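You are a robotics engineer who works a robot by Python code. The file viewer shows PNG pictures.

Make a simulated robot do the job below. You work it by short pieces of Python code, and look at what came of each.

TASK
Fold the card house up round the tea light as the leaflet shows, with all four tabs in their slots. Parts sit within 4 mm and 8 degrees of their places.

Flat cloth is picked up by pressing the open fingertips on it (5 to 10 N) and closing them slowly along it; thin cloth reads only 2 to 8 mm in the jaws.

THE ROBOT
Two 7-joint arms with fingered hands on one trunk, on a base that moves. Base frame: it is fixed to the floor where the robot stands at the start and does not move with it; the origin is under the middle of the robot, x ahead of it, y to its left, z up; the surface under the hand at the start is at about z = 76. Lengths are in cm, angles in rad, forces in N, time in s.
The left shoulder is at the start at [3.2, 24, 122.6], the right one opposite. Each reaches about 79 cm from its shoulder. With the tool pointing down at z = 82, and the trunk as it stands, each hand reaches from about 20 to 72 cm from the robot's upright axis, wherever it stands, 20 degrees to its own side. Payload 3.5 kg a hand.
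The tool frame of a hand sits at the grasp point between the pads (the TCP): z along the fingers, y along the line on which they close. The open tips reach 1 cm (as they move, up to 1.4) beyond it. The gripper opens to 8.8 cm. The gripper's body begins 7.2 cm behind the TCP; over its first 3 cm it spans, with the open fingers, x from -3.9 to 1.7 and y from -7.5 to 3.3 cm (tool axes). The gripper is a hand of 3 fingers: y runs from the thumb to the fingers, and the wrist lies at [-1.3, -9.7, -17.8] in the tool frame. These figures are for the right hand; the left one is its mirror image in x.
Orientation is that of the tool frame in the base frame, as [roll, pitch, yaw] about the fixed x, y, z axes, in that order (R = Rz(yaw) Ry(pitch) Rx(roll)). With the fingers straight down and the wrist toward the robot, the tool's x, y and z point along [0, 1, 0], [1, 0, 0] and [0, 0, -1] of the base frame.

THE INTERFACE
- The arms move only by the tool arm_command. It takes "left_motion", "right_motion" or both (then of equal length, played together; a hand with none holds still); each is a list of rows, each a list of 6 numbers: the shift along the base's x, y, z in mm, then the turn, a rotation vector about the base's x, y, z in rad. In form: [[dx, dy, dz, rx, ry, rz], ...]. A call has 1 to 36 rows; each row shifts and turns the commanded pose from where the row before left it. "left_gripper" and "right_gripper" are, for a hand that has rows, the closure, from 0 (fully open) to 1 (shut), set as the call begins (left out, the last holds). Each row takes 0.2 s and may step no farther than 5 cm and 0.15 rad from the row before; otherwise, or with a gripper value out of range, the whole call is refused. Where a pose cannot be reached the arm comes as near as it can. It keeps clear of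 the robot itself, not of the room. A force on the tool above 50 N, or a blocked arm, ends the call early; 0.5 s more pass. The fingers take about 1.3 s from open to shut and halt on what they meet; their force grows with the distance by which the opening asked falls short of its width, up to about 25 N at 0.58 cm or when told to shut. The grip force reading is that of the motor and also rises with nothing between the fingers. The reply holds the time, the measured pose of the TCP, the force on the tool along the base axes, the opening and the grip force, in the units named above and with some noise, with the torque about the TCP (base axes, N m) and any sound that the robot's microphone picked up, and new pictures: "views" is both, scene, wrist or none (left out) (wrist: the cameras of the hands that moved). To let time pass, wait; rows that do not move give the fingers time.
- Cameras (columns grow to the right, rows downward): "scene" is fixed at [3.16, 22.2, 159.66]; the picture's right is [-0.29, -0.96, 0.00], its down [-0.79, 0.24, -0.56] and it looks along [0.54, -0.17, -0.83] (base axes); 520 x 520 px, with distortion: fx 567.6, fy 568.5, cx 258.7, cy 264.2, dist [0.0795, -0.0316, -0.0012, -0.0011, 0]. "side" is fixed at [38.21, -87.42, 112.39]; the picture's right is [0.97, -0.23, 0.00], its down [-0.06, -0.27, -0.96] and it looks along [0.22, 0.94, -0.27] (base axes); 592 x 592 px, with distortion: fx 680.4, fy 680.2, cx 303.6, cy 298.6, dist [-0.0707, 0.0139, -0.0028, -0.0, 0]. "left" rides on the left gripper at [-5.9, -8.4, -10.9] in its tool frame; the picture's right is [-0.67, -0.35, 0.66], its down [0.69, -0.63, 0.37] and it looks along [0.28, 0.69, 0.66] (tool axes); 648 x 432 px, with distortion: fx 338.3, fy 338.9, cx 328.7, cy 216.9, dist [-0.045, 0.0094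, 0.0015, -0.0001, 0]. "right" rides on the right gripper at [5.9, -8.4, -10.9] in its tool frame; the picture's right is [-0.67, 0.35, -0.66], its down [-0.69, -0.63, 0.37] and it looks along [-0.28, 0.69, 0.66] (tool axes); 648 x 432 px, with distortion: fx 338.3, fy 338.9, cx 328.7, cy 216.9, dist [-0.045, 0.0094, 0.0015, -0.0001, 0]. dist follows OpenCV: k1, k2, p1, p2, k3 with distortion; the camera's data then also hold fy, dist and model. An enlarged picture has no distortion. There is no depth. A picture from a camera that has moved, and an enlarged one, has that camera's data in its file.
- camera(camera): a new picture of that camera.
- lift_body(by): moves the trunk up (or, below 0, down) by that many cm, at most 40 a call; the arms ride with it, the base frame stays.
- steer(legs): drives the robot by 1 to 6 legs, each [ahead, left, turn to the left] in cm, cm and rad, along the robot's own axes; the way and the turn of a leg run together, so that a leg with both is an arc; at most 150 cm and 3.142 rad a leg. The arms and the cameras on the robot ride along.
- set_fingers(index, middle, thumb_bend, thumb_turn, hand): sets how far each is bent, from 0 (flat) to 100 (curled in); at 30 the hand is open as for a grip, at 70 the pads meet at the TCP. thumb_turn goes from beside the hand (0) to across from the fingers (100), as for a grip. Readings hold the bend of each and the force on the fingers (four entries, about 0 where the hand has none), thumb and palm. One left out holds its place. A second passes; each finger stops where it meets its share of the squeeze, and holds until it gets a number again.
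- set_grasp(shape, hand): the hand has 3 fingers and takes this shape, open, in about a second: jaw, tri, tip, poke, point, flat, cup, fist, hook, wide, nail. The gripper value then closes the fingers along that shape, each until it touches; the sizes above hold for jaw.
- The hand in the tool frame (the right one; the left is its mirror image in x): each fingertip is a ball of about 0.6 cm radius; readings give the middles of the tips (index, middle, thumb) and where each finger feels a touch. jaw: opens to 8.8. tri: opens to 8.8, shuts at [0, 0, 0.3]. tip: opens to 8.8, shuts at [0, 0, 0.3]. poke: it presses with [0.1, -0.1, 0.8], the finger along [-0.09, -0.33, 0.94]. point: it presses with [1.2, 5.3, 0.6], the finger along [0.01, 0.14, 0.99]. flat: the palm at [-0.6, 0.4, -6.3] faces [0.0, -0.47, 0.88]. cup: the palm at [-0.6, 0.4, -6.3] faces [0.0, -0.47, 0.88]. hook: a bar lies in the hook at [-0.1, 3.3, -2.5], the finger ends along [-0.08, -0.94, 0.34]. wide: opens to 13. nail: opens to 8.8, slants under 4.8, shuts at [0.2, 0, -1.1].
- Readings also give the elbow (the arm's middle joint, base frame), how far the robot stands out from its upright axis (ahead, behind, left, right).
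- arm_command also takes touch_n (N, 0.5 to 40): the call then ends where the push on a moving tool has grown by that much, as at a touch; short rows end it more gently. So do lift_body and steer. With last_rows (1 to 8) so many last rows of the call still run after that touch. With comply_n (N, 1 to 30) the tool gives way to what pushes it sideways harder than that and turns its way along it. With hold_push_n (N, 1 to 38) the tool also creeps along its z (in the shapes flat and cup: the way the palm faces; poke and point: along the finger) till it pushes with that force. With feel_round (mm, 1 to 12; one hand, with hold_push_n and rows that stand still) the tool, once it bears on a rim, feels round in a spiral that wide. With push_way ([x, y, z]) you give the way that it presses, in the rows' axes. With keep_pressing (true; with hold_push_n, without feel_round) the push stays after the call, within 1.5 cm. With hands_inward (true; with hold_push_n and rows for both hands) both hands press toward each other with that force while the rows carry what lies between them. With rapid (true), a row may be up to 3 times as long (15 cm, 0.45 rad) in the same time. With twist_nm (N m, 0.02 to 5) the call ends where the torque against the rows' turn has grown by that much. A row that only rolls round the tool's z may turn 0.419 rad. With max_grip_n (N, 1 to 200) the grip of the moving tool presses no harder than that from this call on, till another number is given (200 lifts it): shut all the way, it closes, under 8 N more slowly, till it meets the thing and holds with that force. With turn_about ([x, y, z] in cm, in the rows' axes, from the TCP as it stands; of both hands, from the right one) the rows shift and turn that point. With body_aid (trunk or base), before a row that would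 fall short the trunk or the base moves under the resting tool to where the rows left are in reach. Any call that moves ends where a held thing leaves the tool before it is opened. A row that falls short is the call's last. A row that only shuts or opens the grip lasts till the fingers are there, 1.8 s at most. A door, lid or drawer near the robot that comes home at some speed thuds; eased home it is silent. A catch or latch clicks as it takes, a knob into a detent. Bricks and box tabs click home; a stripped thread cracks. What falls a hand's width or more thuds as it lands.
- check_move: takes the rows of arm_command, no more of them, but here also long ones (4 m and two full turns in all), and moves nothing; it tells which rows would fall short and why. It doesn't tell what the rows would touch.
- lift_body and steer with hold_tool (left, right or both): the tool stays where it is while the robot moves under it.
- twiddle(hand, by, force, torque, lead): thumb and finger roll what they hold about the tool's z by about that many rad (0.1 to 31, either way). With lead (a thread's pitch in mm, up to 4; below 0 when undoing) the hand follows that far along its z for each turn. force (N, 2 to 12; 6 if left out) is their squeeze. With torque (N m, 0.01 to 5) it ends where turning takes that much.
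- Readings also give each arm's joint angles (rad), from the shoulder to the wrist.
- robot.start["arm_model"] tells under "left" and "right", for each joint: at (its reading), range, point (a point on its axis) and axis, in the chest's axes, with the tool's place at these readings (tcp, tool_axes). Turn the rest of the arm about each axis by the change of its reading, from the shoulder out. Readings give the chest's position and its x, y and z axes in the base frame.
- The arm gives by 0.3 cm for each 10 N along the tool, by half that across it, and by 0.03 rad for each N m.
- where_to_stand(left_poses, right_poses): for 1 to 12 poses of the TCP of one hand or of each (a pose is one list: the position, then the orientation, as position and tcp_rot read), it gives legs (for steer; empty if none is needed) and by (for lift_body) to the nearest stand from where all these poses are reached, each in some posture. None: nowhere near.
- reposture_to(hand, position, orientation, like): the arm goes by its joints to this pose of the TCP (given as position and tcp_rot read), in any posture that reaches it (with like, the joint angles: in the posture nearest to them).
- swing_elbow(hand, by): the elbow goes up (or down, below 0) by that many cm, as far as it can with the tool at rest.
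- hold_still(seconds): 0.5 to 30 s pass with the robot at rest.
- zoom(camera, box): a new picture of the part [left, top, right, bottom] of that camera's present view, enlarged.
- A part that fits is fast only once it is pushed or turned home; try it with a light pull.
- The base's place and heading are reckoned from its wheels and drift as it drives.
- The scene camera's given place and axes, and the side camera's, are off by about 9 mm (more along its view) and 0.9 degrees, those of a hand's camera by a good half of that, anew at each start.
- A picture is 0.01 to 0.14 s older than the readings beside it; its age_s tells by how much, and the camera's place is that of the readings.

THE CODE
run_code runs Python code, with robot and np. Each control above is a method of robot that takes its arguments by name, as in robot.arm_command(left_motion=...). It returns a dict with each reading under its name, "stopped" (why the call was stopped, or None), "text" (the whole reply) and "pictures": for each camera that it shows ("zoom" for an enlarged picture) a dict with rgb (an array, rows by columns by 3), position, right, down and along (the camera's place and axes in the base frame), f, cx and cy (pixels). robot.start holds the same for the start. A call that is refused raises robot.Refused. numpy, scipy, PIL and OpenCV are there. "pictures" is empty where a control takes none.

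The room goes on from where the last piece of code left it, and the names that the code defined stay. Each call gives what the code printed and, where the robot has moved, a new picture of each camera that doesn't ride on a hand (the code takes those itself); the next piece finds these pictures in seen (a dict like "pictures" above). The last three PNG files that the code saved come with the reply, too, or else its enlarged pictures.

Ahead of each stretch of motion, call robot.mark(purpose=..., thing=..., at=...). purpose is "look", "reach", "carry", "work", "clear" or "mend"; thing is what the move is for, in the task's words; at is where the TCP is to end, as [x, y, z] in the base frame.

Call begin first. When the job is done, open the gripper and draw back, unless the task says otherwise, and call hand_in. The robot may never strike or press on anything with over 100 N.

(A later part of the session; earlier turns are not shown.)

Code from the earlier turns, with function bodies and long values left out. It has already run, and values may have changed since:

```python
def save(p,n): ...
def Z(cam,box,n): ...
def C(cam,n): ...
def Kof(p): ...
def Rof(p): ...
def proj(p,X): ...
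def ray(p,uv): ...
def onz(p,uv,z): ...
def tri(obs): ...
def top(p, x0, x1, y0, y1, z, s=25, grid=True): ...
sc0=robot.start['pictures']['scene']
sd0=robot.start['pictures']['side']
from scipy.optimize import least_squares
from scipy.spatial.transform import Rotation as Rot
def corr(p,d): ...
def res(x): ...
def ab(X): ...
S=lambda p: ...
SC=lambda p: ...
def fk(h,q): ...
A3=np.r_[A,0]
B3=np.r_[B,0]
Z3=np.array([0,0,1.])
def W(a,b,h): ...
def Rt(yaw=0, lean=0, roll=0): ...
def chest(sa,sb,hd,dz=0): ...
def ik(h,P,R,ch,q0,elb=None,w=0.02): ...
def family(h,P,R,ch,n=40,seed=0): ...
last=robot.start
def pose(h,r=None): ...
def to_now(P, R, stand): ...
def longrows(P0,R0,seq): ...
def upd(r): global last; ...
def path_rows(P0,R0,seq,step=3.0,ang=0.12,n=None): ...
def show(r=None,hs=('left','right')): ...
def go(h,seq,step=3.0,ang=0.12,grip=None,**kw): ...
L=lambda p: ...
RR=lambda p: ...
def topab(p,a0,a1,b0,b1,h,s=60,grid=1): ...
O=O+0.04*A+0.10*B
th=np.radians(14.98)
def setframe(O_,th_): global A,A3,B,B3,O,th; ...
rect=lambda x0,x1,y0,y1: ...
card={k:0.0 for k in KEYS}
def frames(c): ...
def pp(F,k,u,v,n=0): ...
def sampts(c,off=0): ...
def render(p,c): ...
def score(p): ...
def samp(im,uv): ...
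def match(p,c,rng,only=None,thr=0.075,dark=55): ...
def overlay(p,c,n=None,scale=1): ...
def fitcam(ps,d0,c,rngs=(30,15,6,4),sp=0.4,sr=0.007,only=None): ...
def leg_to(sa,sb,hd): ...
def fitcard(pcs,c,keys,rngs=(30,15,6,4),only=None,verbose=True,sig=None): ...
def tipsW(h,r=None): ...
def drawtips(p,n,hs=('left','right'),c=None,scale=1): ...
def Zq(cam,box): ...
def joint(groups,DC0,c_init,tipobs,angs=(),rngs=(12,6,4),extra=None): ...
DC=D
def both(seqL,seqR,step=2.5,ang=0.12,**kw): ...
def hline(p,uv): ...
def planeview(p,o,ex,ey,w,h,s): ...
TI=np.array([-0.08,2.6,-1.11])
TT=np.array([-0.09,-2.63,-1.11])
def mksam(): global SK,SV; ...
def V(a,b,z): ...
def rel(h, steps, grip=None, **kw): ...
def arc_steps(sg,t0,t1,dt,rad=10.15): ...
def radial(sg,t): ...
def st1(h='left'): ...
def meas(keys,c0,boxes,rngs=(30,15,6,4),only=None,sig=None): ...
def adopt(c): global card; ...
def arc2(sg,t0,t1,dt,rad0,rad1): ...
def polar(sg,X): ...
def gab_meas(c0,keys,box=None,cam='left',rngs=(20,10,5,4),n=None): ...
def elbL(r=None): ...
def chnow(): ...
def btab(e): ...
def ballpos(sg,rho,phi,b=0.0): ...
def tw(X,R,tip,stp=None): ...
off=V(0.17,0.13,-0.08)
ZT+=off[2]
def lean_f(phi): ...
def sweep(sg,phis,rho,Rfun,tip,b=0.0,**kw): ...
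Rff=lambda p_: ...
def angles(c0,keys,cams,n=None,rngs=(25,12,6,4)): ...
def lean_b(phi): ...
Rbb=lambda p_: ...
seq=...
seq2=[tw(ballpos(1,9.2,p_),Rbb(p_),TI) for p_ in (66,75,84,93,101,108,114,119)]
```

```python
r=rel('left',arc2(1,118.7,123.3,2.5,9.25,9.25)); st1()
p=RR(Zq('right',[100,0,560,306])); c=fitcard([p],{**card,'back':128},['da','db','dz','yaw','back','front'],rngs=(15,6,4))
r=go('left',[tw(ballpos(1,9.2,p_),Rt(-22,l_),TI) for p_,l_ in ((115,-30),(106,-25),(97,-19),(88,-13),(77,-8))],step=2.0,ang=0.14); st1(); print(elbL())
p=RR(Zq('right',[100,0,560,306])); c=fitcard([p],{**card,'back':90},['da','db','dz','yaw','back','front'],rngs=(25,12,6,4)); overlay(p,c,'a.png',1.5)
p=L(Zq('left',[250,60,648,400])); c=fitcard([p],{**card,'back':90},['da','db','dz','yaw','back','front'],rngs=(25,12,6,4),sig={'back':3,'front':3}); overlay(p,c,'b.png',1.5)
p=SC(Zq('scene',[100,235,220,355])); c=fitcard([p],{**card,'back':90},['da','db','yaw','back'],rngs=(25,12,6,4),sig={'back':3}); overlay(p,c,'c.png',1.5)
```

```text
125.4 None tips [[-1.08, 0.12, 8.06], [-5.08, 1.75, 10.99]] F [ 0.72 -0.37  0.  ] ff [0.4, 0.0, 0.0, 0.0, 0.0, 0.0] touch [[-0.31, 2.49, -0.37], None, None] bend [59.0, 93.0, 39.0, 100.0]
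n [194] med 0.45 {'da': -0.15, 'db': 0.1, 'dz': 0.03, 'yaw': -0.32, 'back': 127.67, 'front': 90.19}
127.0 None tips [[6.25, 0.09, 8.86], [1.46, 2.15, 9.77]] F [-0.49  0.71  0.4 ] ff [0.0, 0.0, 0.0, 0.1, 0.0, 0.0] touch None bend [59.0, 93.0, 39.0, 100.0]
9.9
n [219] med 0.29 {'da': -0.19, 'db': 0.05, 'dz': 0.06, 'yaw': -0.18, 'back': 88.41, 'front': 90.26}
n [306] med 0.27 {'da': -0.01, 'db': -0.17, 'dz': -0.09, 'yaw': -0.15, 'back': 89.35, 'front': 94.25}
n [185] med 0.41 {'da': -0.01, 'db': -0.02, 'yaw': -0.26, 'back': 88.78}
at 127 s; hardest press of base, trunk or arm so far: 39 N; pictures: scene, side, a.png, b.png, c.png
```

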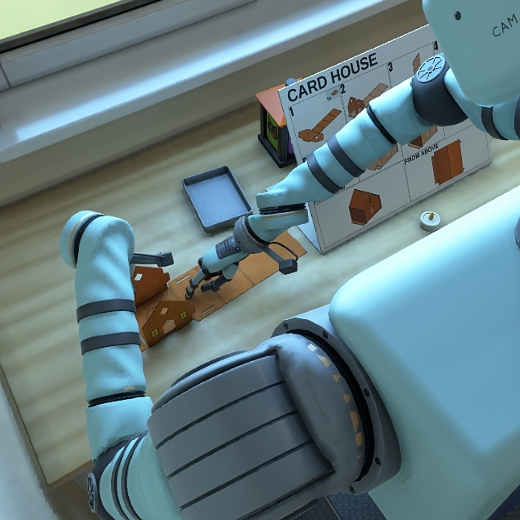

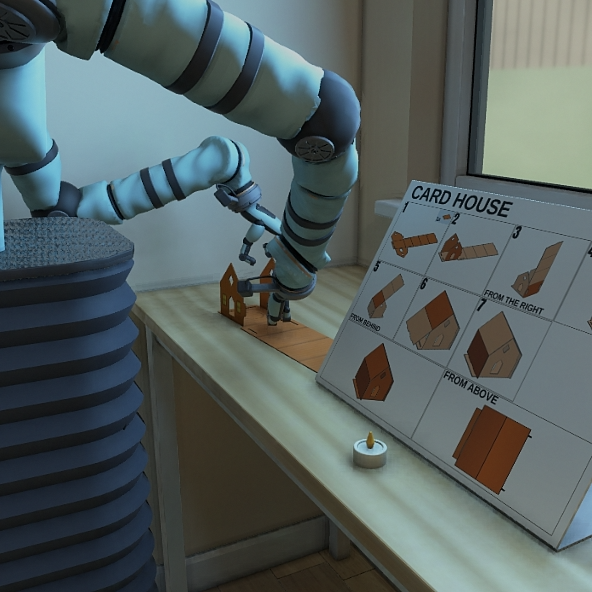

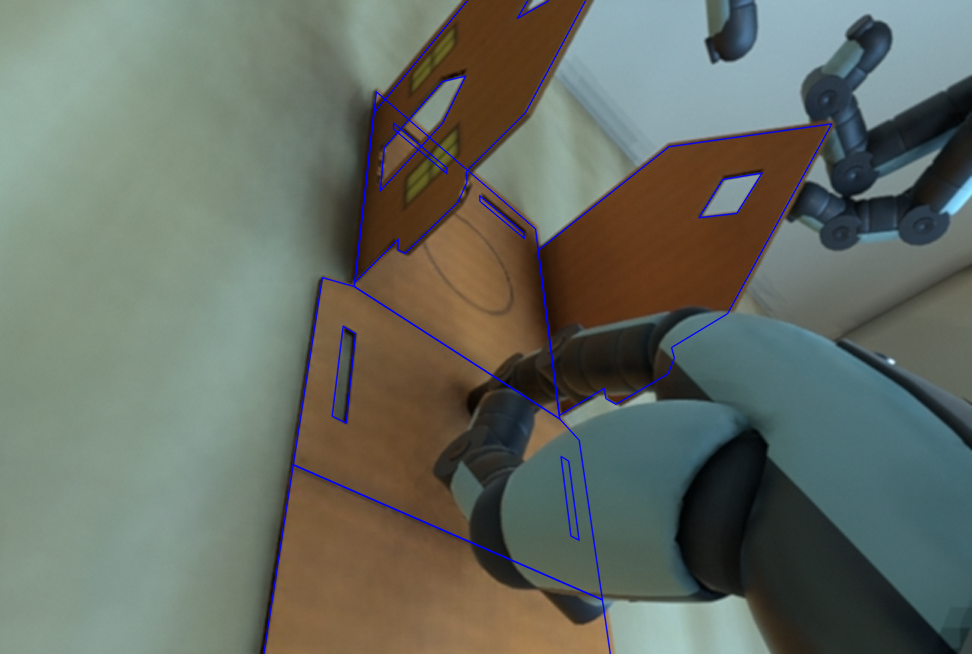

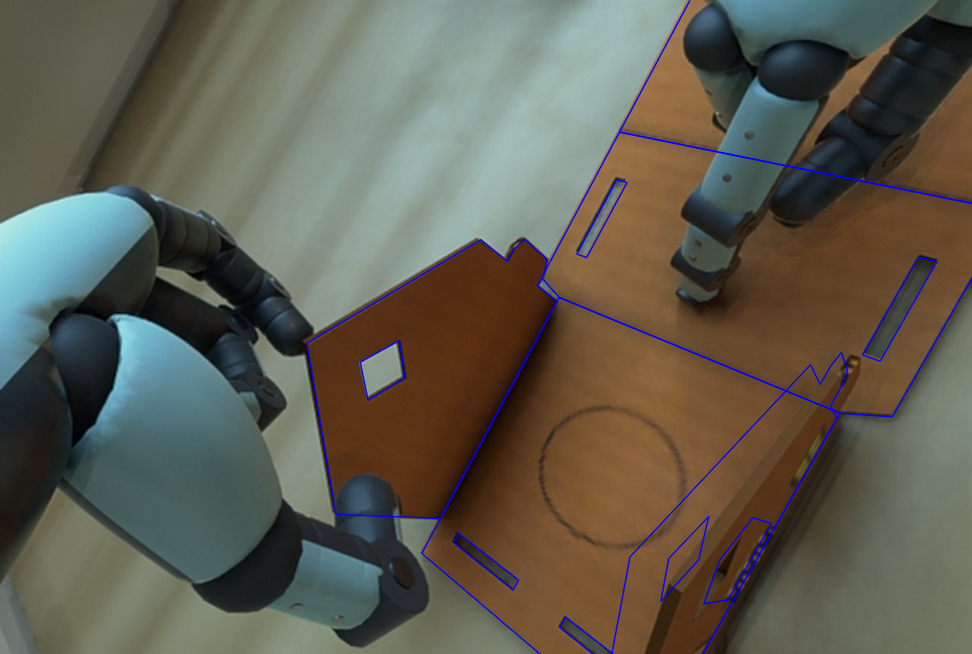

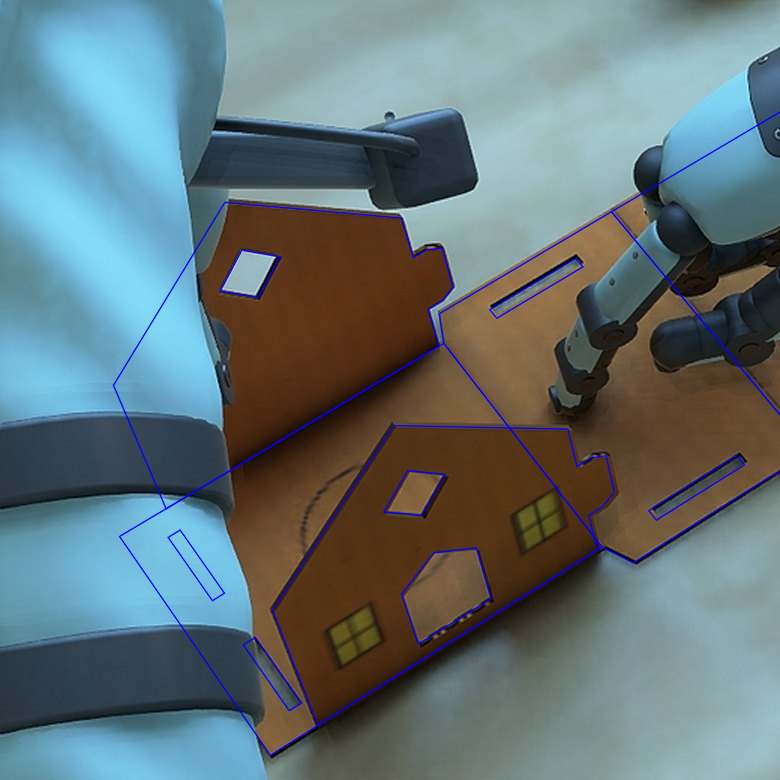

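```python
robot.mark(purpose='work',thing='overfold the back gable',at=[float(v) for v in ballpos(1,9.25,124)-Rt(-22,-33)@TI])
r=go('left',[tw(ballpos(1,9.25,p_),Rt(-22,l_),TI) for p_,l_ in ((88,-13),(98,-19),(108,-25),(116,-30),(122.5,-33))],step=2.0,ang=0.14); st1()
def backR(c0):
    p=RR(Zq('right',[100,0,560,306])); return fitcard([p],{**card,'back':c0},['da','db','dz','yaw','back','front'],rngs=(15,6,4))
c=backR(127); d=129.3-c['back']; print(d)
if 0.3<d<5:
    r=rel('left',arc2(1,122.5,122.5+d,5,9.25,9.25)); c=backR(129)
r=go('left',[tw(ballpos(1,9.1,p_),Rt(y_,l_),TI) for p_,l_,y_ in ((115,-29,-20),(106,-23,-17),(97,-17,-13),(88,-10,-9),(80,-5,-5),(73,0,-2))],step=2.0,ang=0.14); st1(); print(elbL())
c=backR(90)
p=L(Zq('left',[250,60,648,400])); c=fitcard([p],{**card,'back':90},['da','db','dz','yaw','back'],rngs=(15,6,4),only=['back','floor','wall','r1']); overlay(p,c,'b.png',1.5)
p=SC(Zq('scene',[100,235,220,355])); c=fitcard([p],{**card,'back':90},['da','db','yaw','back'],rngs=(15,6,4),sig={'back':3}); overlay(p,c,'c.png',1.5)
```

```text
128.6 None tips [[-1.45, 0.16, 7.92], [-5.44, 1.89, 10.94]] F [1.01 1.02 0.8 ] ff [0.4, 0.0, 0.1, 0.0, 0.1, 0.0] touch [[-0.35, 2.34, -0.36], None, None] bend [59.0, 93.0, 39.0, 100.0]
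n [194] med 0.47 {'da': -0.15, 'db': 0.09, 'dz': 0.03, 'yaw': -0.29, 'back': 129.15, 'front': 90.19}
0.1503247987019165
130.4 None tips [[6.9, -0.09, 8.5], [1.81, 0.02, 8.52]] F [-0.29 -0.21  0.2 ] ff [0.0, 0.0, 0.0, 0.1, 0.0, 0.0] touch None bend [59.0, 93.0, 39.0, 100.0]
8.7
n [213] med 0.31 {'da': -0.18, 'db': 0.07, 'dz': 0.06, 'yaw': -0.2, 'back': 91.64, 'front': 90.27}
n [168] med 0.17 {'da': -0.16, 'db': -0.01, 'dz': -0.04, 'yaw': 0.03, 'back': 92.52}
n [99] med 0.34 {'da': -0.02, 'db': -0.05, 'yaw': -0.13, 'back': 91.79}
at 130 s; hardest press of base, trunk or arm so far: 39 N; pictures: scene, side, b.png, c.png
```

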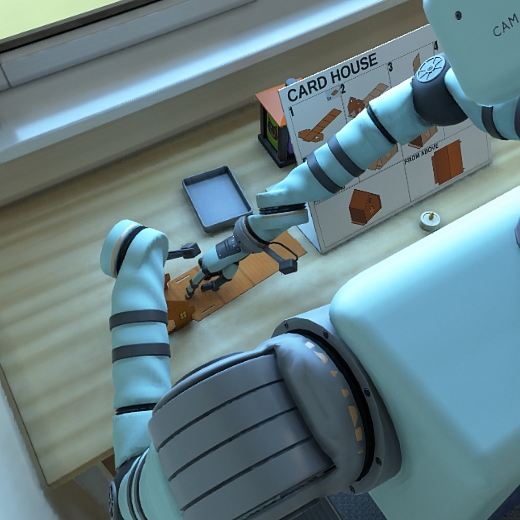

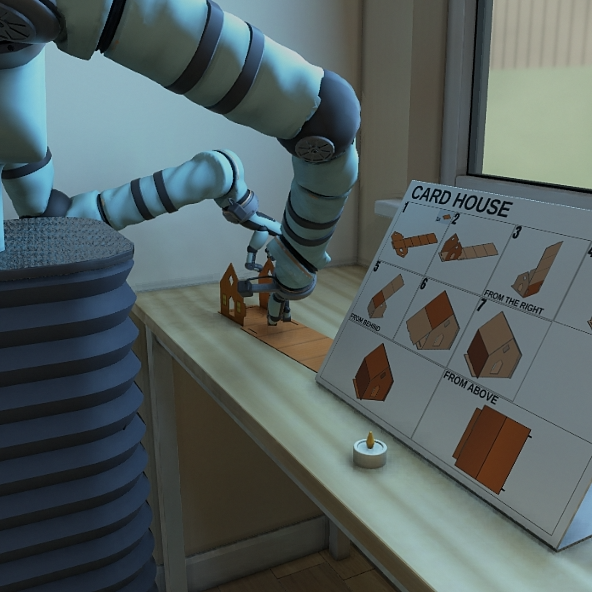

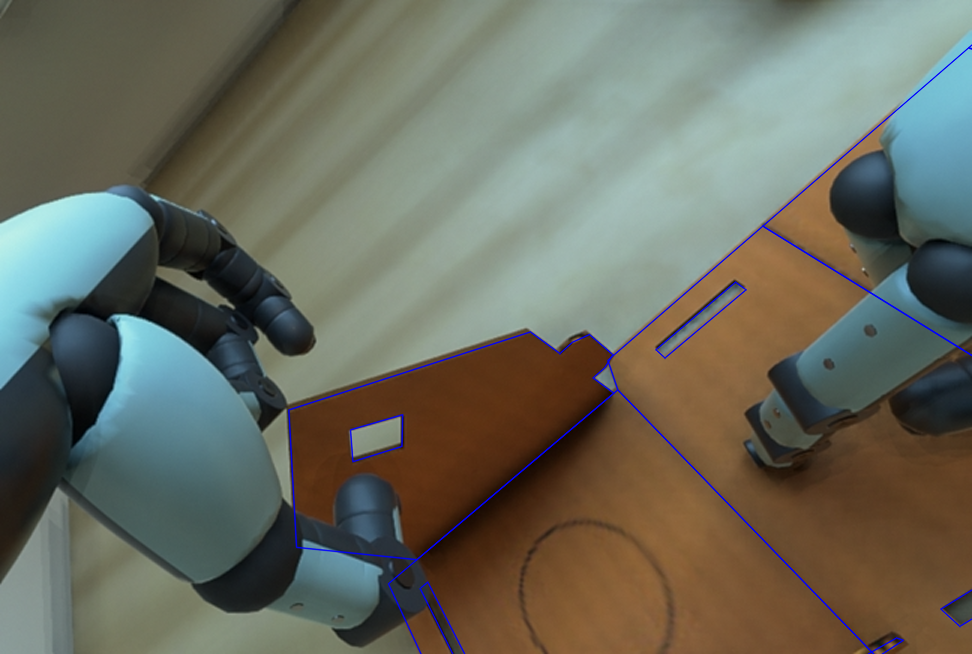

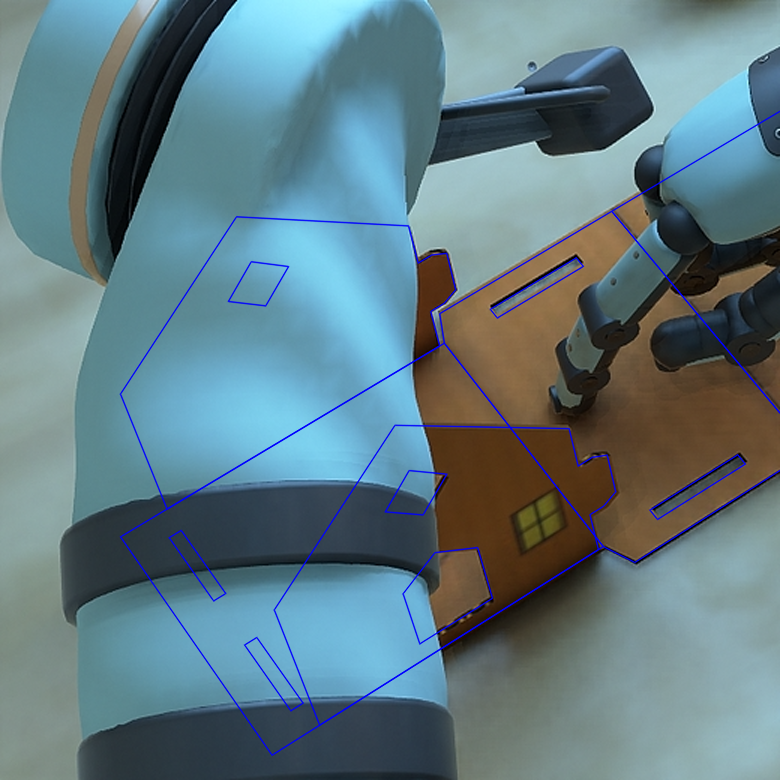

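```python
card['back']=91.8; card['front']=90.5
Rp=Rt(0,0); Pp=W(3.7,0.45,8.05)
robot.mark(purpose='reach',thing='back gable',at=[float(v) for v in Pp])
r=go('left',[(Pp,Rp)],step=0.6); st1()
r=upd(robot.arm_command(left_motion=[[0]*6],left_gripper=1.0,max_grip_n=15)); show(); print(r['left_grasp_force'],r.get('left_touch'),r['left_fingertips'])
c=backR(90); z=Z('right',[380,0,560,130],'a.png'); z=Z('left',[240,170,460,380],'b.png')
```

```text
131.1 None tips [[6.32, 0.51, 9.12], [1.23, 0.46, 9.12]] F [ 0.2   0.25 -0.2 ] ff [0.0, 0.1, 0.0, 0.0, 0.0, 0.0] touch None bend [59.0, 93.0, 39.0, 100.0]
t 133.4 stopped: None []
  left tcp [3.75 0.53 8.1 ] F(a,b,z) [ 0.3  0.3 -0.1] open 0.01 ff [8.0, 0.0, 0.0, 0.0, 7.6, 0.0] elbow [-30.68  14.66  94.67] q [ 0.25  0.28 -0.27  1.85  0.51 -1.62  0.98]
    tips [[3.89, 0.29, 9.2], [3.45, 1.26, 12.19], [2.92, 0.39, 9.28]] bend [76.0, 94.0, 50.0, 100.0]
  right tcp [ -1.29 -11.62   0.16] F(a,b,z) [ 0.1 -0.6  8.4] open 8.05 ff [7.8, 0.0, 0.0, 0.0, 0.0, 0.0] elbow [-14.83 -42.16 111.42] q [ 1.26  0.29 -1.9   1.21 -2.3   0.12 -2.6 ]
    tips [[-0.16, -6.32, 0.87], [-1.07, -13.06, 4.94], [-1.63, -8.89, 2.62]] bend [29.0, 100.0, 100.0, 88.0]
14.6 [[0.0, -0.19, -0.63], None, [-0.18, -0.47, -1.13]] [[-0.25, 0.14, -1.1], [0.72, -0.3, -4.09], [-0.15, -0.83, -1.18]]
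n [219] med 0.31 {'da': -0.18, 'db': 0.07, 'dz': 0.05, 'yaw': -0.2, 'back': 92.15, 'front': 90.37}
at 133 s; hardest press of base, trunk or arm so far: 39 N; pictures: scene, side, a.png, b.png
```

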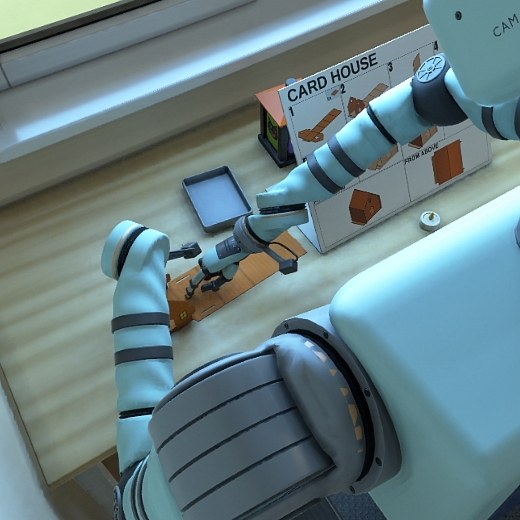

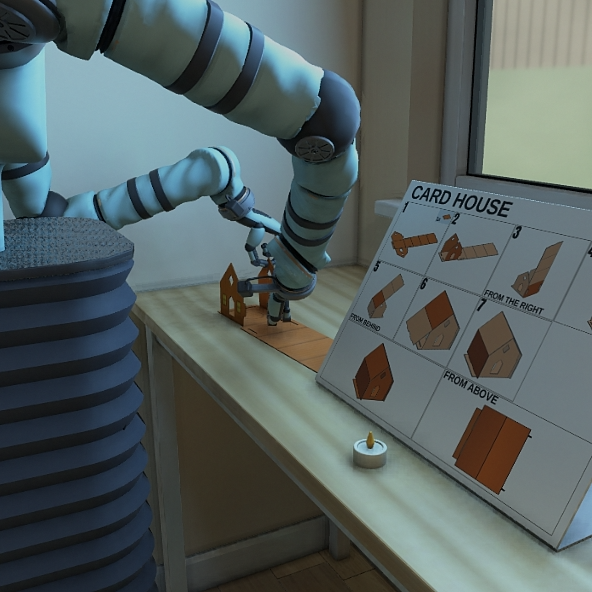

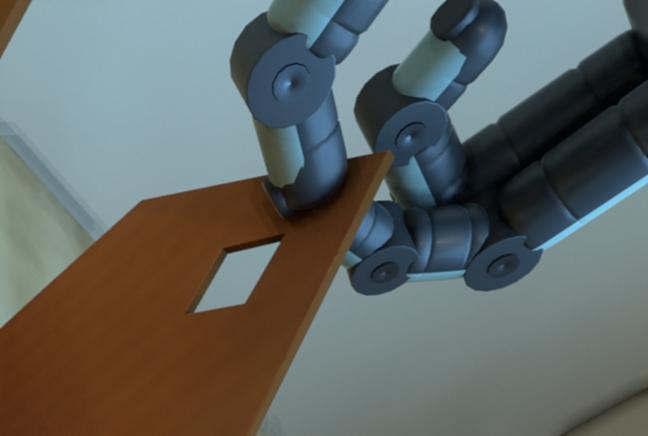

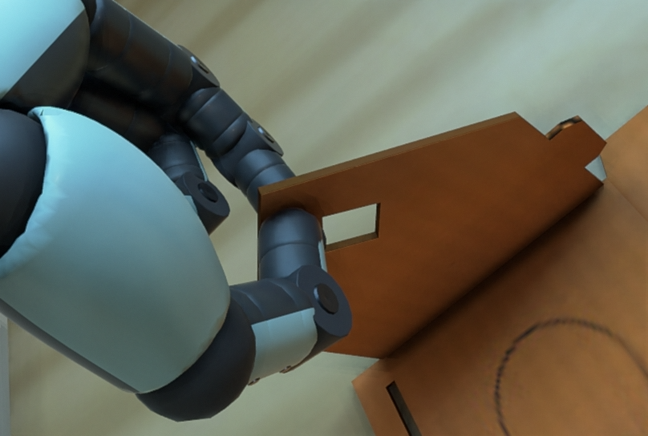

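```python
def Rs(tdeg,tau):
    t=np.radians(tdeg); ta=np.radians(tau); n=B3*np.sin(t)+Z3*np.cos(t); u=-B3*np.cos(t)+Z3*np.sin(t)
    z=-u*np.cos(ta)+A3*np.sin(ta); return np.c_[np.cross(n,z),n,z]
def strip_pt(tdeg,r=23.0,a=-3.5,root=(-4.36,0.095)):
    t=np.radians(tdeg); return W(a,root[0]-r*np.cos(t),root[1]+r*np.sin(t))
for tau in (20,35):
    R1=Rs(28,tau); G=W(-3.5,-24.5,17.9)
    seq=[(W(-5,-17,8),Rt(65,15)),(G-6*R1[:,2],R1),(G,R1)]+[(strip_pt(t),Rs(t,tau)) for t in (50,65,80,95,105)]
    print(tau,robot.check_move(right_motion=longrows(*pose('right'),seq))['text'][:330])
    q=np.array(last['right_joint angles']); P0,R0=pose('right')
    for P,R in seq:
        for f in np.linspace(0.2,1,5):
            Pi=P0+(P-P0)*f; Ri=Rot.from_rotvec(f*Rot.from_matrix(R@R0.T).as_rotvec()).as_matrix()@R0
            q,e,pts=ik('right',Pi,Ri,chnow(),q)
        P0,R0=P,R; print('  ',np.round(q,2),round(e,2),'elbow',ab(pts[3])[0],'wrist',ab(pts[5])[0])
Rr=Rot.from_rotvec(-A3*np.radians(40)).as_matrix(); P,R=pose('left'); Q=W(3.6,0.35,9.2)
Pn=Q+V(0,4.5,1.35)+Rr@(P-Q); print(ab(Pn+Rr@R@np.array([1.3,-9.7,-17.8])))
print(robot.check_move(left_motion=longrows(P,R,[(Pn,Rr@R)]))['text'][:200])
q,e,pts=ik('left',Pn,Rr@R,chnow(),np.array(last['left_joint angles'])); print(np.round(q,2),btab(pts[3]),btab(pts[5]))
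```

```text
20 right hand would fall short: row 7, 8 (row 7: the arm would meet the other arm; short by 5.4 cm and 0.244 rad; the last pose is in reach with the trunk moved by -10.0 cm; with body_aid the robot looks for a place from which the rows are in reach)
right fingertips at the last pose, as now bent (base frame): [[48.9, 30.9, 95.9], [
   [ 1.09  0.69 -1.6   1.73 -2.63  0.31 -2.62] 0.0 elbow [-19.07 -53.89 111.8 ] wrist [ -9.75 -30.19  98.48]
   [ 0.74  1.06 -1.29  1.66 -2.47 -1.02 -2.43] 0.0 elbow [-29.67 -63.83 111.36] wrist [-10.44 -49.17  95.85]
   [ 0.77  0.88 -1.31  1.54 -2.49 -0.96 -2.47] 0.0 elbow [-26.93 -60.16 108.25] wrist [ -8.39 -44.19  93.2 ]
   [ 1.    0.89 -1.46  1.77 -2.68 -0.34 -2.64] 0.0 elbow [-22.63 -59.2  112.91] wrist [ -8.39 -37.59 100.43]
   [ 1.33  0.8  -1.61  1.9  -2.7   0.1  -2.65] 0.0 elbow [-17.19 -54.99 119.55] wrist [ -8.39 -30.11 108.19]
   [ 1.72  0.56 -1.8   1.84 -2.5   0.33 -2.64] 0.0 elbow [-13.16 -45.44 127.89] wrist [ -8.39 -20.88 113.76]
   [ 2.07  0.2  -1.99  1.58 -1.83  0.33 -2.93] 0.0 elbow [-14.7  -32.15 134.57] wrist [ -8.39 -10.52 116.74]
   [ 2.23 -0.04 -2.09  1.42 -1.57  0.35 -2.98] 1.84 elbow [-18.2  -24.34 135.52] wrist [-10.33  -4.45 116.34]
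35 right hand would fall short: row 5, 6, 7, 8 (row 5: joint 5, 7 at its end (1 is at the shoulder); short by 4.7 cm and 0.209 rad; the last pose is in reach with the trunk moved by -10.0 cm; with body_aid the robot looks for a place from which the rows are in reach)
right fingertips at the last pose, as now bent (base frame): [[49
   [ 1.09  0.69 -1.6   1.73 -2.63  0.31 -2.62] 0.0 elbow [-19.07 -53.89 111.8 ] wrist [ -9.75 -30.19  98.48]
   [ 0.36  0.98 -0.92  1.83 -2.65 -0.74 -2.7 ] 0.0 elbow [-36.81 -63.48 105.67] wrist [-16.1  -46.9   94.64]
   [ 0.46  0.81 -0.98  1.67 -2.69 -0.71 -2.71] 0.0 elbow [-33.15 -59.69 102.91] wrist [-12.66 -42.56  92.33]
   [ 0.66  0.82 -1.13  1.89 -2.84 -0.09 -2.98] 0.0 elbow [-28.48 -59.41 105.8 ] wrist [-12.66 -36.4   99.01]
   [ 1.04  0.78 -1.33  1.98 -2.84  0.34 -2.98] 1.28 elbow [-20.47 -56.49 112.57] wrist [-11.23 -29.85 107.08]
   [ 1.39  0.57 -1.5   1.95 -2.84  0.74 -2.98] 0.7 elbow [-14.25 -48.44 119.07] wrist [-11.9  -20.59 112.43]
   [ 1.72  0.28 -1.66  1.73 -2.64  0.89 -2.98] 0.0 elbow [-12.4  -37.18 126.  ] wrist [-12.66 -10.68 114.9 ]
   [ 2.02  0.02 -1.86  1.48 -2.22  0.75 -2.98] 0.0 elbow [-15.35 -27.5  131.44] wrist [-12.66  -3.81 115.41]
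[[-5.99 16.74 98.14]]
every row is in reach
left fingertips at the last pose, as now bent (base frame): [[57.5, 32.1, 86.5], [56.1, 34.5, 88.1], [56.5, 31.9, 86.5]]
[ 0.12  0.32  0.12  1.71  1.25 -1.26  0.56] 10.7 12.6
at 133 s; hardest press of base, trunk or arm so far: 39 N; pictures: scene, side
```

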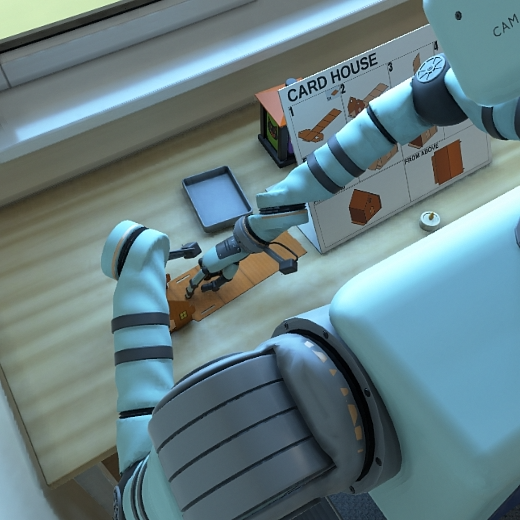

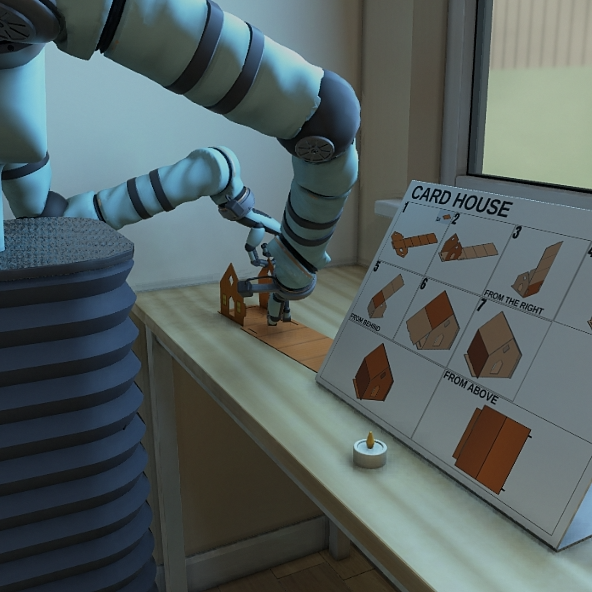

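```python
TAU=16
R1=Rs(30,TAU); G=W(-3.3,-24.5,17.9); Ppre=G-6.5*R1[:,2]
robot.mark(purpose='reach',thing='end of the card house strip',at=[float(v) for v in Ppre])
P,R=pose('right')
seq=[(P+V(0,0,3),R),(W(-4.5,-18,9),Rt(68,20)),(Ppre,R1)]
print(robot.check_move(right_motion=path_rows(P,R,seq,2.6,0.12))['text'][:200])
r=go('right',seq,step=2.6,ang=0.12)
r=upd(robot.set_grasp(shape='jaw',hand='right')); show()
```

```text
every row is in reach
right fingertips at the last pose, as now bent (base frame): [[58.8, -1.1, 100.8], [61.9, -7.9, 98.4], [59.1, -4.4, 99.6]]
t 137.9 stopped: None []
  left tcp [3.66 0.29 8.16] F(a,b,z) [-0.1 -0.8  1.2] open 0.01 ff [13.6, 0.0, 0.0, 0.0, 13.4, 0.0] elbow [-31.1   14.75  94.54] q [ 0.25  0.28 -0.27  1.85  0.52 -1.62  0.98]
    tips [[3.83, -0.19, 9.17], [3.39, 1.02, 13.0], [2.82, 0.15, 9.34]] bend [76.0, 100.0, 50.0, 100.0]
  right tcp [ -5.11 -30.24  20.62] F(a,b,z) [-0.2  0.2 -0.2] open 8.21 ff [0.0, 0.1, 0.0, 0.0, 0.0, 0.1] elbow [-27.62 -63.83 113.97] q [ 0.88  1.1  -1.45  1.65 -2.41 -1.06 -2.38]
    tips [[-5.55, -27.42, 24.84], [-4.12, -27.83, 24.45], [-5.17, -32.3, 16.44]] bend [30.0, 33.0, 34.0, 97.0]
at 138 s; hardest press of base, trunk or arm so far: 39 N; pictures: scene, side
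```

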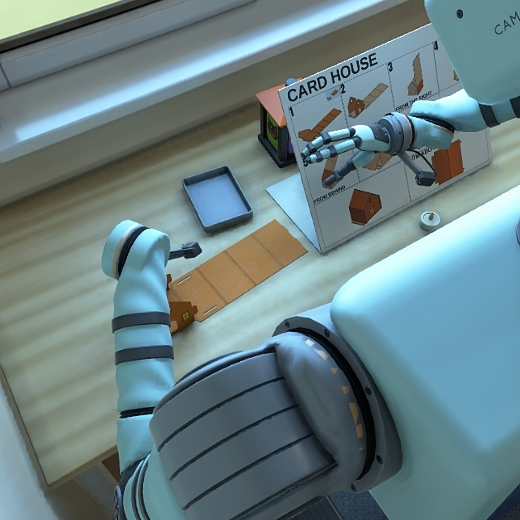

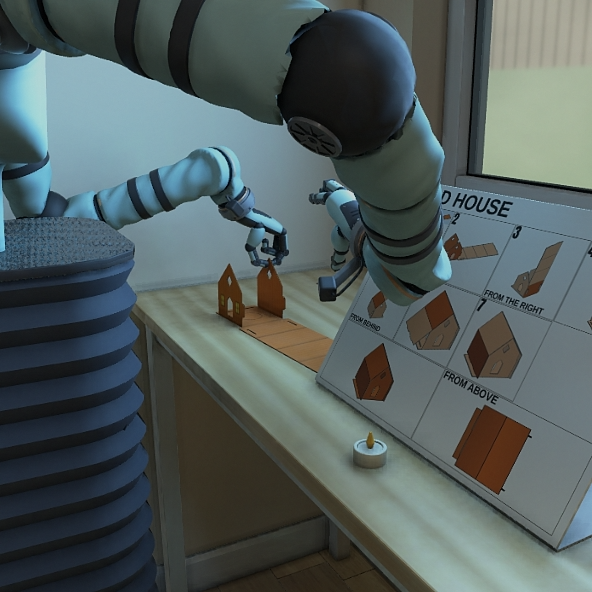

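```python
bx=[('side',[205,245,305,345]),('side',[250,280,345,375]),('scene',[150,200,320,370])]
c1,ps=meas(['da','db','yaw','front','back'],card,bx,rngs=(20,10,5,4)); overlay(ps[0],c1,'a.png',1.5)
z=Z('left',[240,170,460,380],'b.png'); pr=C('right','c.png')
```

```text
n [284, 183, 273] med 0.47 {'da': -0.45, 'db': -0.2, 'yaw': 1.0, 'front': 90.16, 'back': 89.72}
at 138 s; hardest press of base, trunk or arm so far: 39 N; pictures: a.png, b.png, c.png
```

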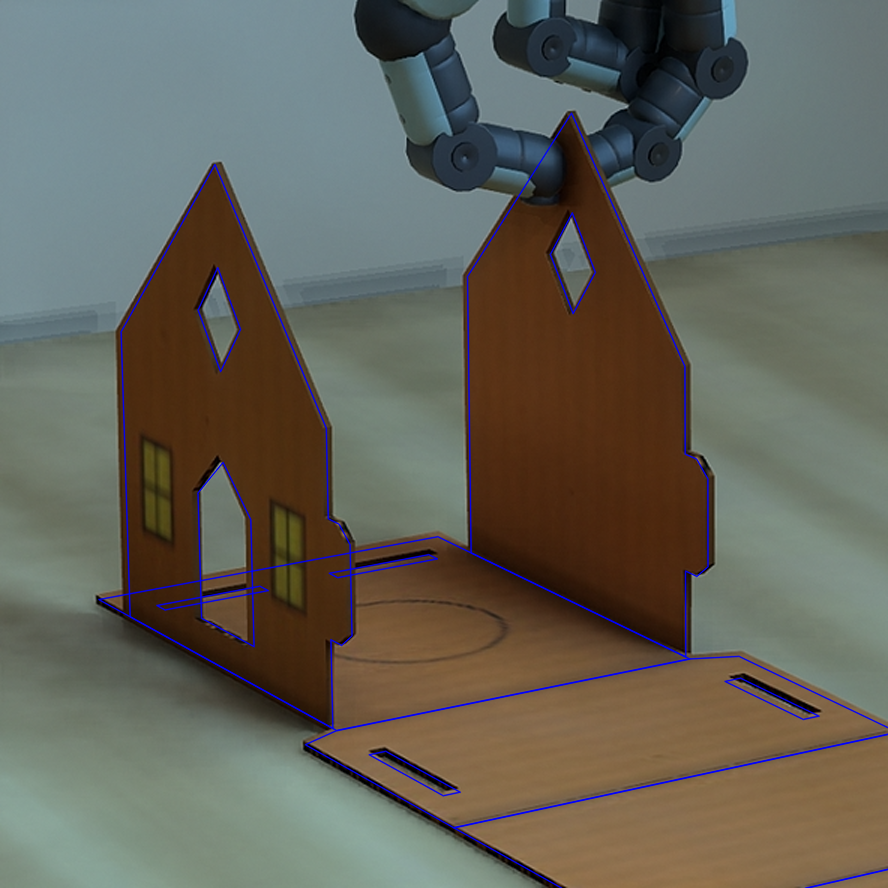

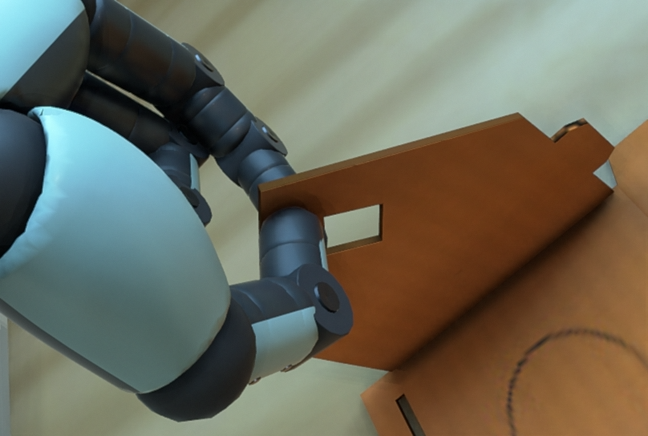

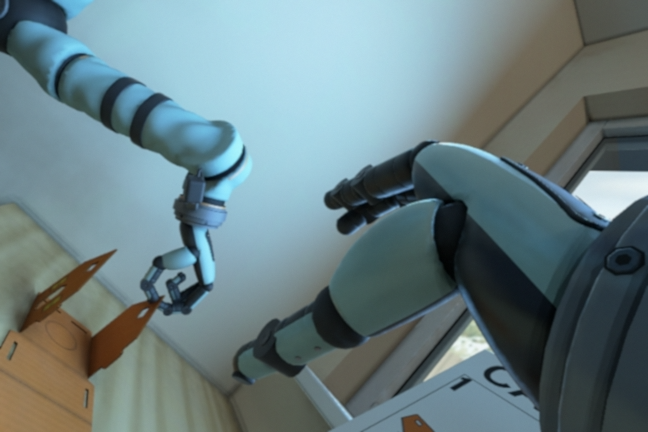

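```python
adopt(c1); card['back']=90.0
PL0,RL0=pose('left'); Q0=tipsW('left')[[0,2]].mean(0); print(ab(Q0)-[0,0,ZT])
def rolled(rho,dbtot=4.5,lift=0.1,rmax=40):
    Rr=Rot.from_rotvec(-A3*np.radians(rho)).as_matrix(); E=W(0,5.6,0)
    Qn=E+Rr@(Q0-E); sh=(dbtot*rho/rmax-(Qn-Q0)@B3)*B3+Z3*lift*min(1,rho/5)
    return E+Rr@(PL0-E)+sh, Rr@RL0, sh
seq=[rolled(x)[:2] for x in (2,5,9,13,17,21,25,29,33,36.5,39,40)]
robot.mark(purpose='work',thing='tip the card house to raise its strip',at=[float(v) for v in seq[-1][0]])
r=go('left',seq,step=3,ang=0.14); show(); print(elbL())
sh=rolled(40)[2]; E=W(0,5.6,0); Rr=Rot.from_rotvec(-A3*np.radians(40)).as_matrix(); o=ab(E+Rr@(W(0,0,0.095)-E)+sh)[0]
ct={**card,'da':o[0],'db':o[1],'dz':o[2]-ZT-0.095,'tilta':-40,'wall':-8,'r1':-4,'r2':-2}
pr=C('right','c.png'); zs=Zq('side',[190,170,390,370]); zc=Zq('scene',[110,150,350,390])
overlay(RR(pr),ct,'c.png',1.5); overlay(S(zs),ct,'a.png',1.5); overlay(SC(zc),ct,'b.png',1.5)
```

```text
[[3.78       0.12       9.24570571]]
t 140.8 stopped: None []
  left tcp [4.04 4.36 9.57] F(a,b,z) [ 0.9 -0.5  0.3] open 0.01 ff [12.1, 0.0, 0.0, 0.0, 12.0, 0.0] elbow [-34.04  21.08  95.38] q [ 0.1   0.43  0.02  1.74  1.24 -1.15  0.62]
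    tips [[4.21, 4.64, 10.66], [3.8, 8.01, 12.83], [3.21, 5.01, 10.56]] bend [76.0, 100.0, 51.0, 100.0]
  right tcp [ -5.17 -29.9   20.62] F(a,b,z) [ 0.1 -0.   0.3] open 8.64 ff [0.1, 0.0, 0.0, 0.0, 0.0, 0.0] elbow [-28.28 -63.14 113.97] q [ 0.88  1.1  -1.45  1.65 -2.41 -1.06 -2.38]
    tips [[-5.57, -27.06, 24.83], [-4.15, -27.32, 24.85], [-5.22, -32.45, 16.16]] bend [30.0, 30.0, 32.0, 97.0]
13.6
at 141 s; hardest press of base, trunk or arm so far: 39 N; pictures: scene, side, c.png, a.png, b.png
```

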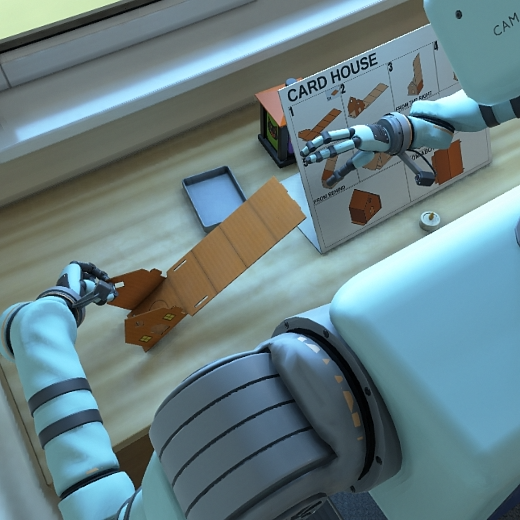

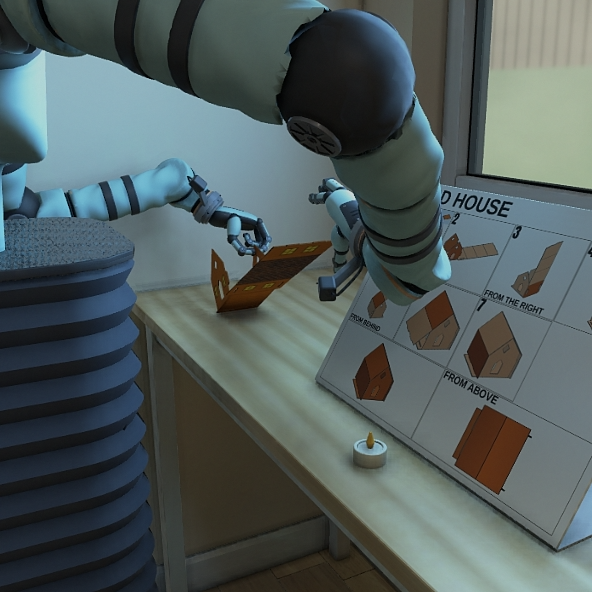

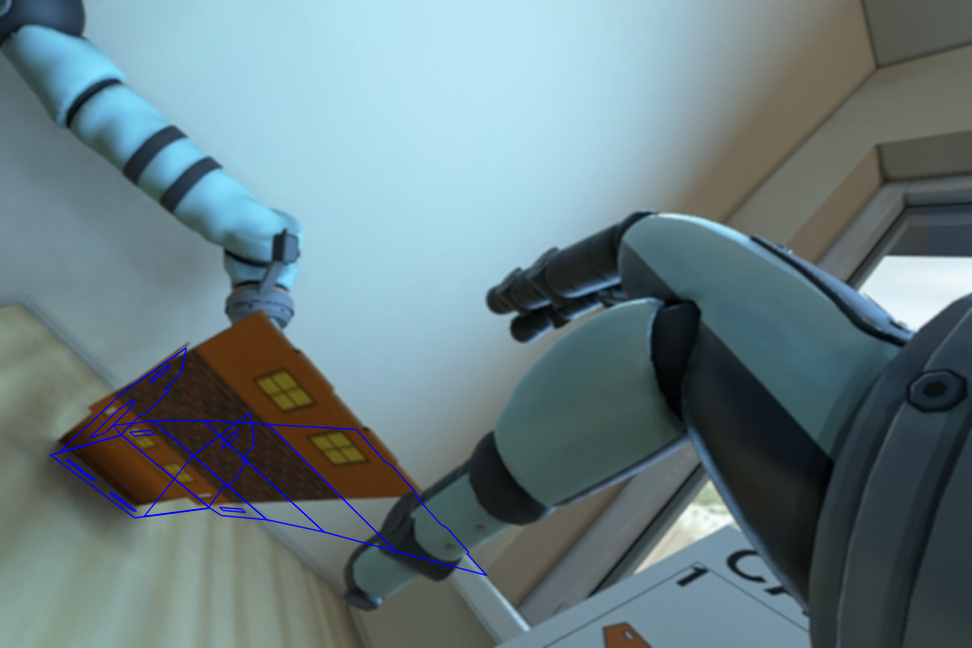

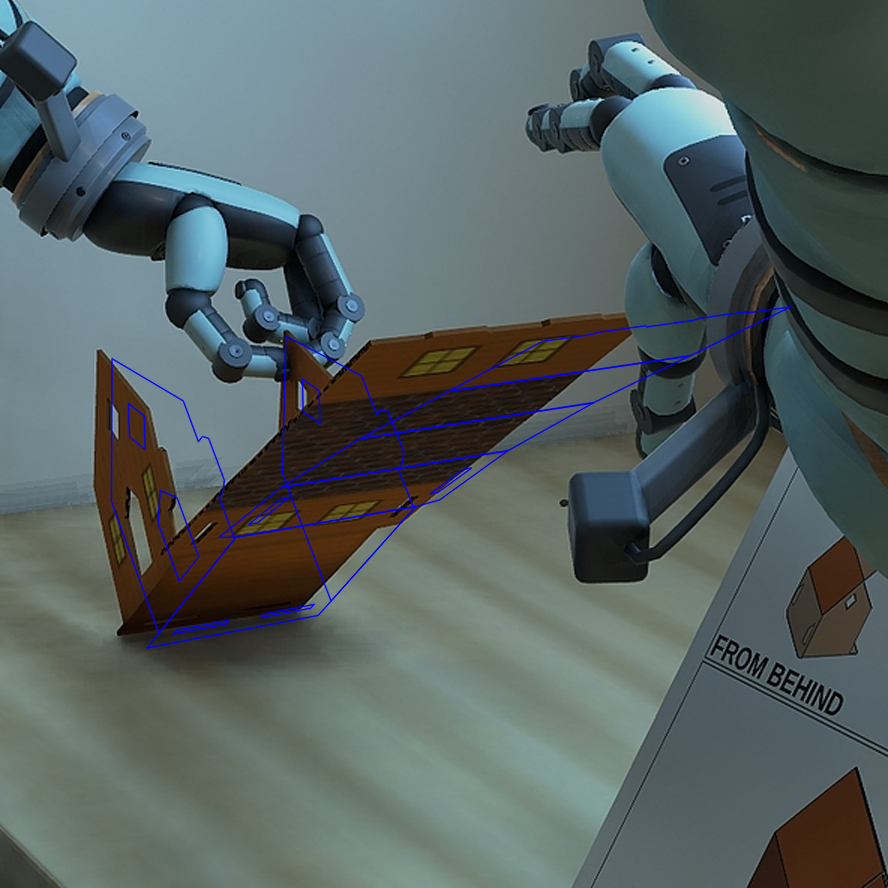

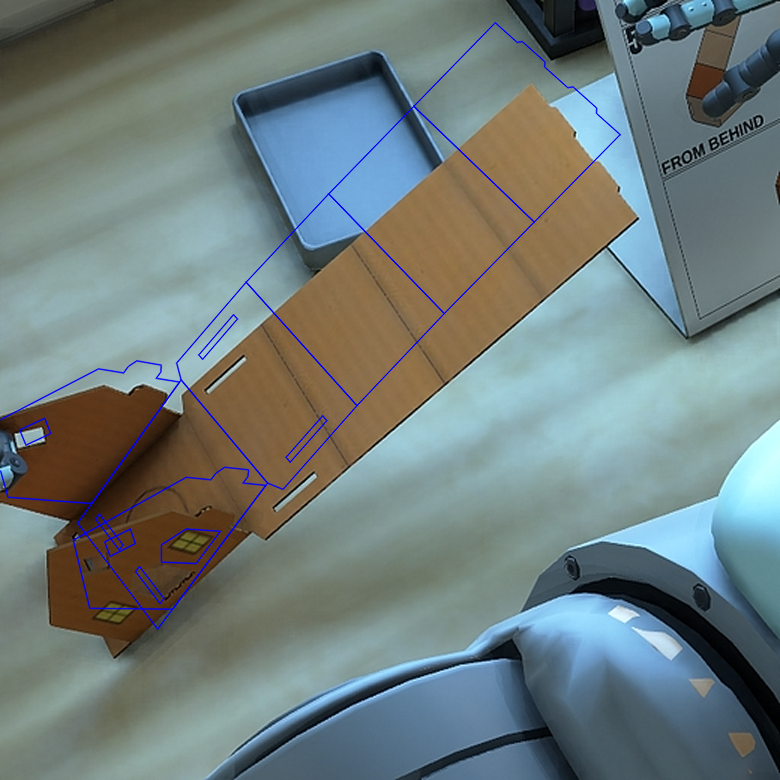

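```python
def fitpts(obs,c0,keys,sig=None):
    x0=np.array([c0[k] for k in keys]); sg=np.array([(sig or {}).get(k,3.0 if k in('da','db','dz') else 15.0) for k in keys])
    def f(x):
        F=frames({**c0,**dict(zip(keys,x))})
        return np.concatenate([(proj(p,pp(F,k,u,v,0))[0]-((np.array(uv)+.5)/sc-.5)) for p,k,u,v,uv,sc in obs]+[(x-x0)/sg])
    s_=least_squares(f,x0); c={**c0,**dict(zip(keys,map(float,s_.x)))}; print('pts rms',np.round(np.sqrt(np.mean(s_.fun[:2*len(obs)]**2)),2),{k:round(c[k],2) for k in keys}); return c
ps_,pc_,pr_=S(zs),SC(zc),RR(pr)
obs=[(ps_,'w2',5.88,-4.88,(371,341),1.5),(ps_,'floor',-3.98,5.6,(117,635),1.5),(ps_,'front',10.22,0,(100,350),1.5),
(pc_,'w2',5.88,-4.88,(637,218),1.5),(pc_,'w2',5.88,4.88,(532,85),1.5),(pc_,'floor',-3.98,5.6,(116,657),1.5),(pc_,'wall',0.4,-4.88,(267,540),1.5),(pc_,'wall',6,-4.88,(348,466),1.5),
(pr_,'w2',5.88,-4.88,(260,311),1.5),(pr_,'floor',-3.98,5.6,(58,440),1.5)]
allk=['da','db','dz','yaw','tilta','tiltb','wall','r1','r2','w2']
ct=fitpts(obs,ct,allk,sig={'r1':3,'r2':2,'w2':1})
ct=fitcard([ps_,pc_,pr_],ct,allk+['front','back'],rngs=(10,5,4),sig={'r1':3,'r2':2,'w2':1,'front':3,'back':3})
overlay(pc_,ct,'b.png',1.5); overlay(ps_,ct,'a.png',1.5)
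F=frames(ct); print(ab(pp(F,'w2',np.array([5.88,5.88]),np.array([-4.88,4.88]),np.zeros(2)))-[0,0,ZT], ab(pp(F,'floor',np.array([-3.98,3.98]),np.array([5.6,5.6]),np.zeros(2)))-[0,0,ZT])
```

```text
pts rms 0.78 {'da': -0.83, 'db': 0.13, 'dz': 3.13, 'yaw': -8.65, 'tilta': -33.16, 'tiltb': -0.12, 'wall': 0.07, 'r1': -2.32, 'r2': -1.39, 'w2': 0.07}
n [426, 527, 409] med 0.6 {'da': -0.77, 'db': 0.27, 'dz': 3.18, 'yaw': -8.43, 'tilta': -33.9, 'tiltb': -0.84, 'wall': -3.4, 'r1': -0.21, 'r2': -0.49, 'w2': 0.87, 'front': 90.59, 'back': 89.19}
[[ -9.42       -23.3         17.88570571]
 [  0.24       -24.73        18.02570571]] [[-3.98        5.45        0.09570571]
 [ 3.89        4.28        0.21570571]]
at 141 s; hardest press of base, trunk or arm so far: 39 N; pictures: b.png, a.png
```

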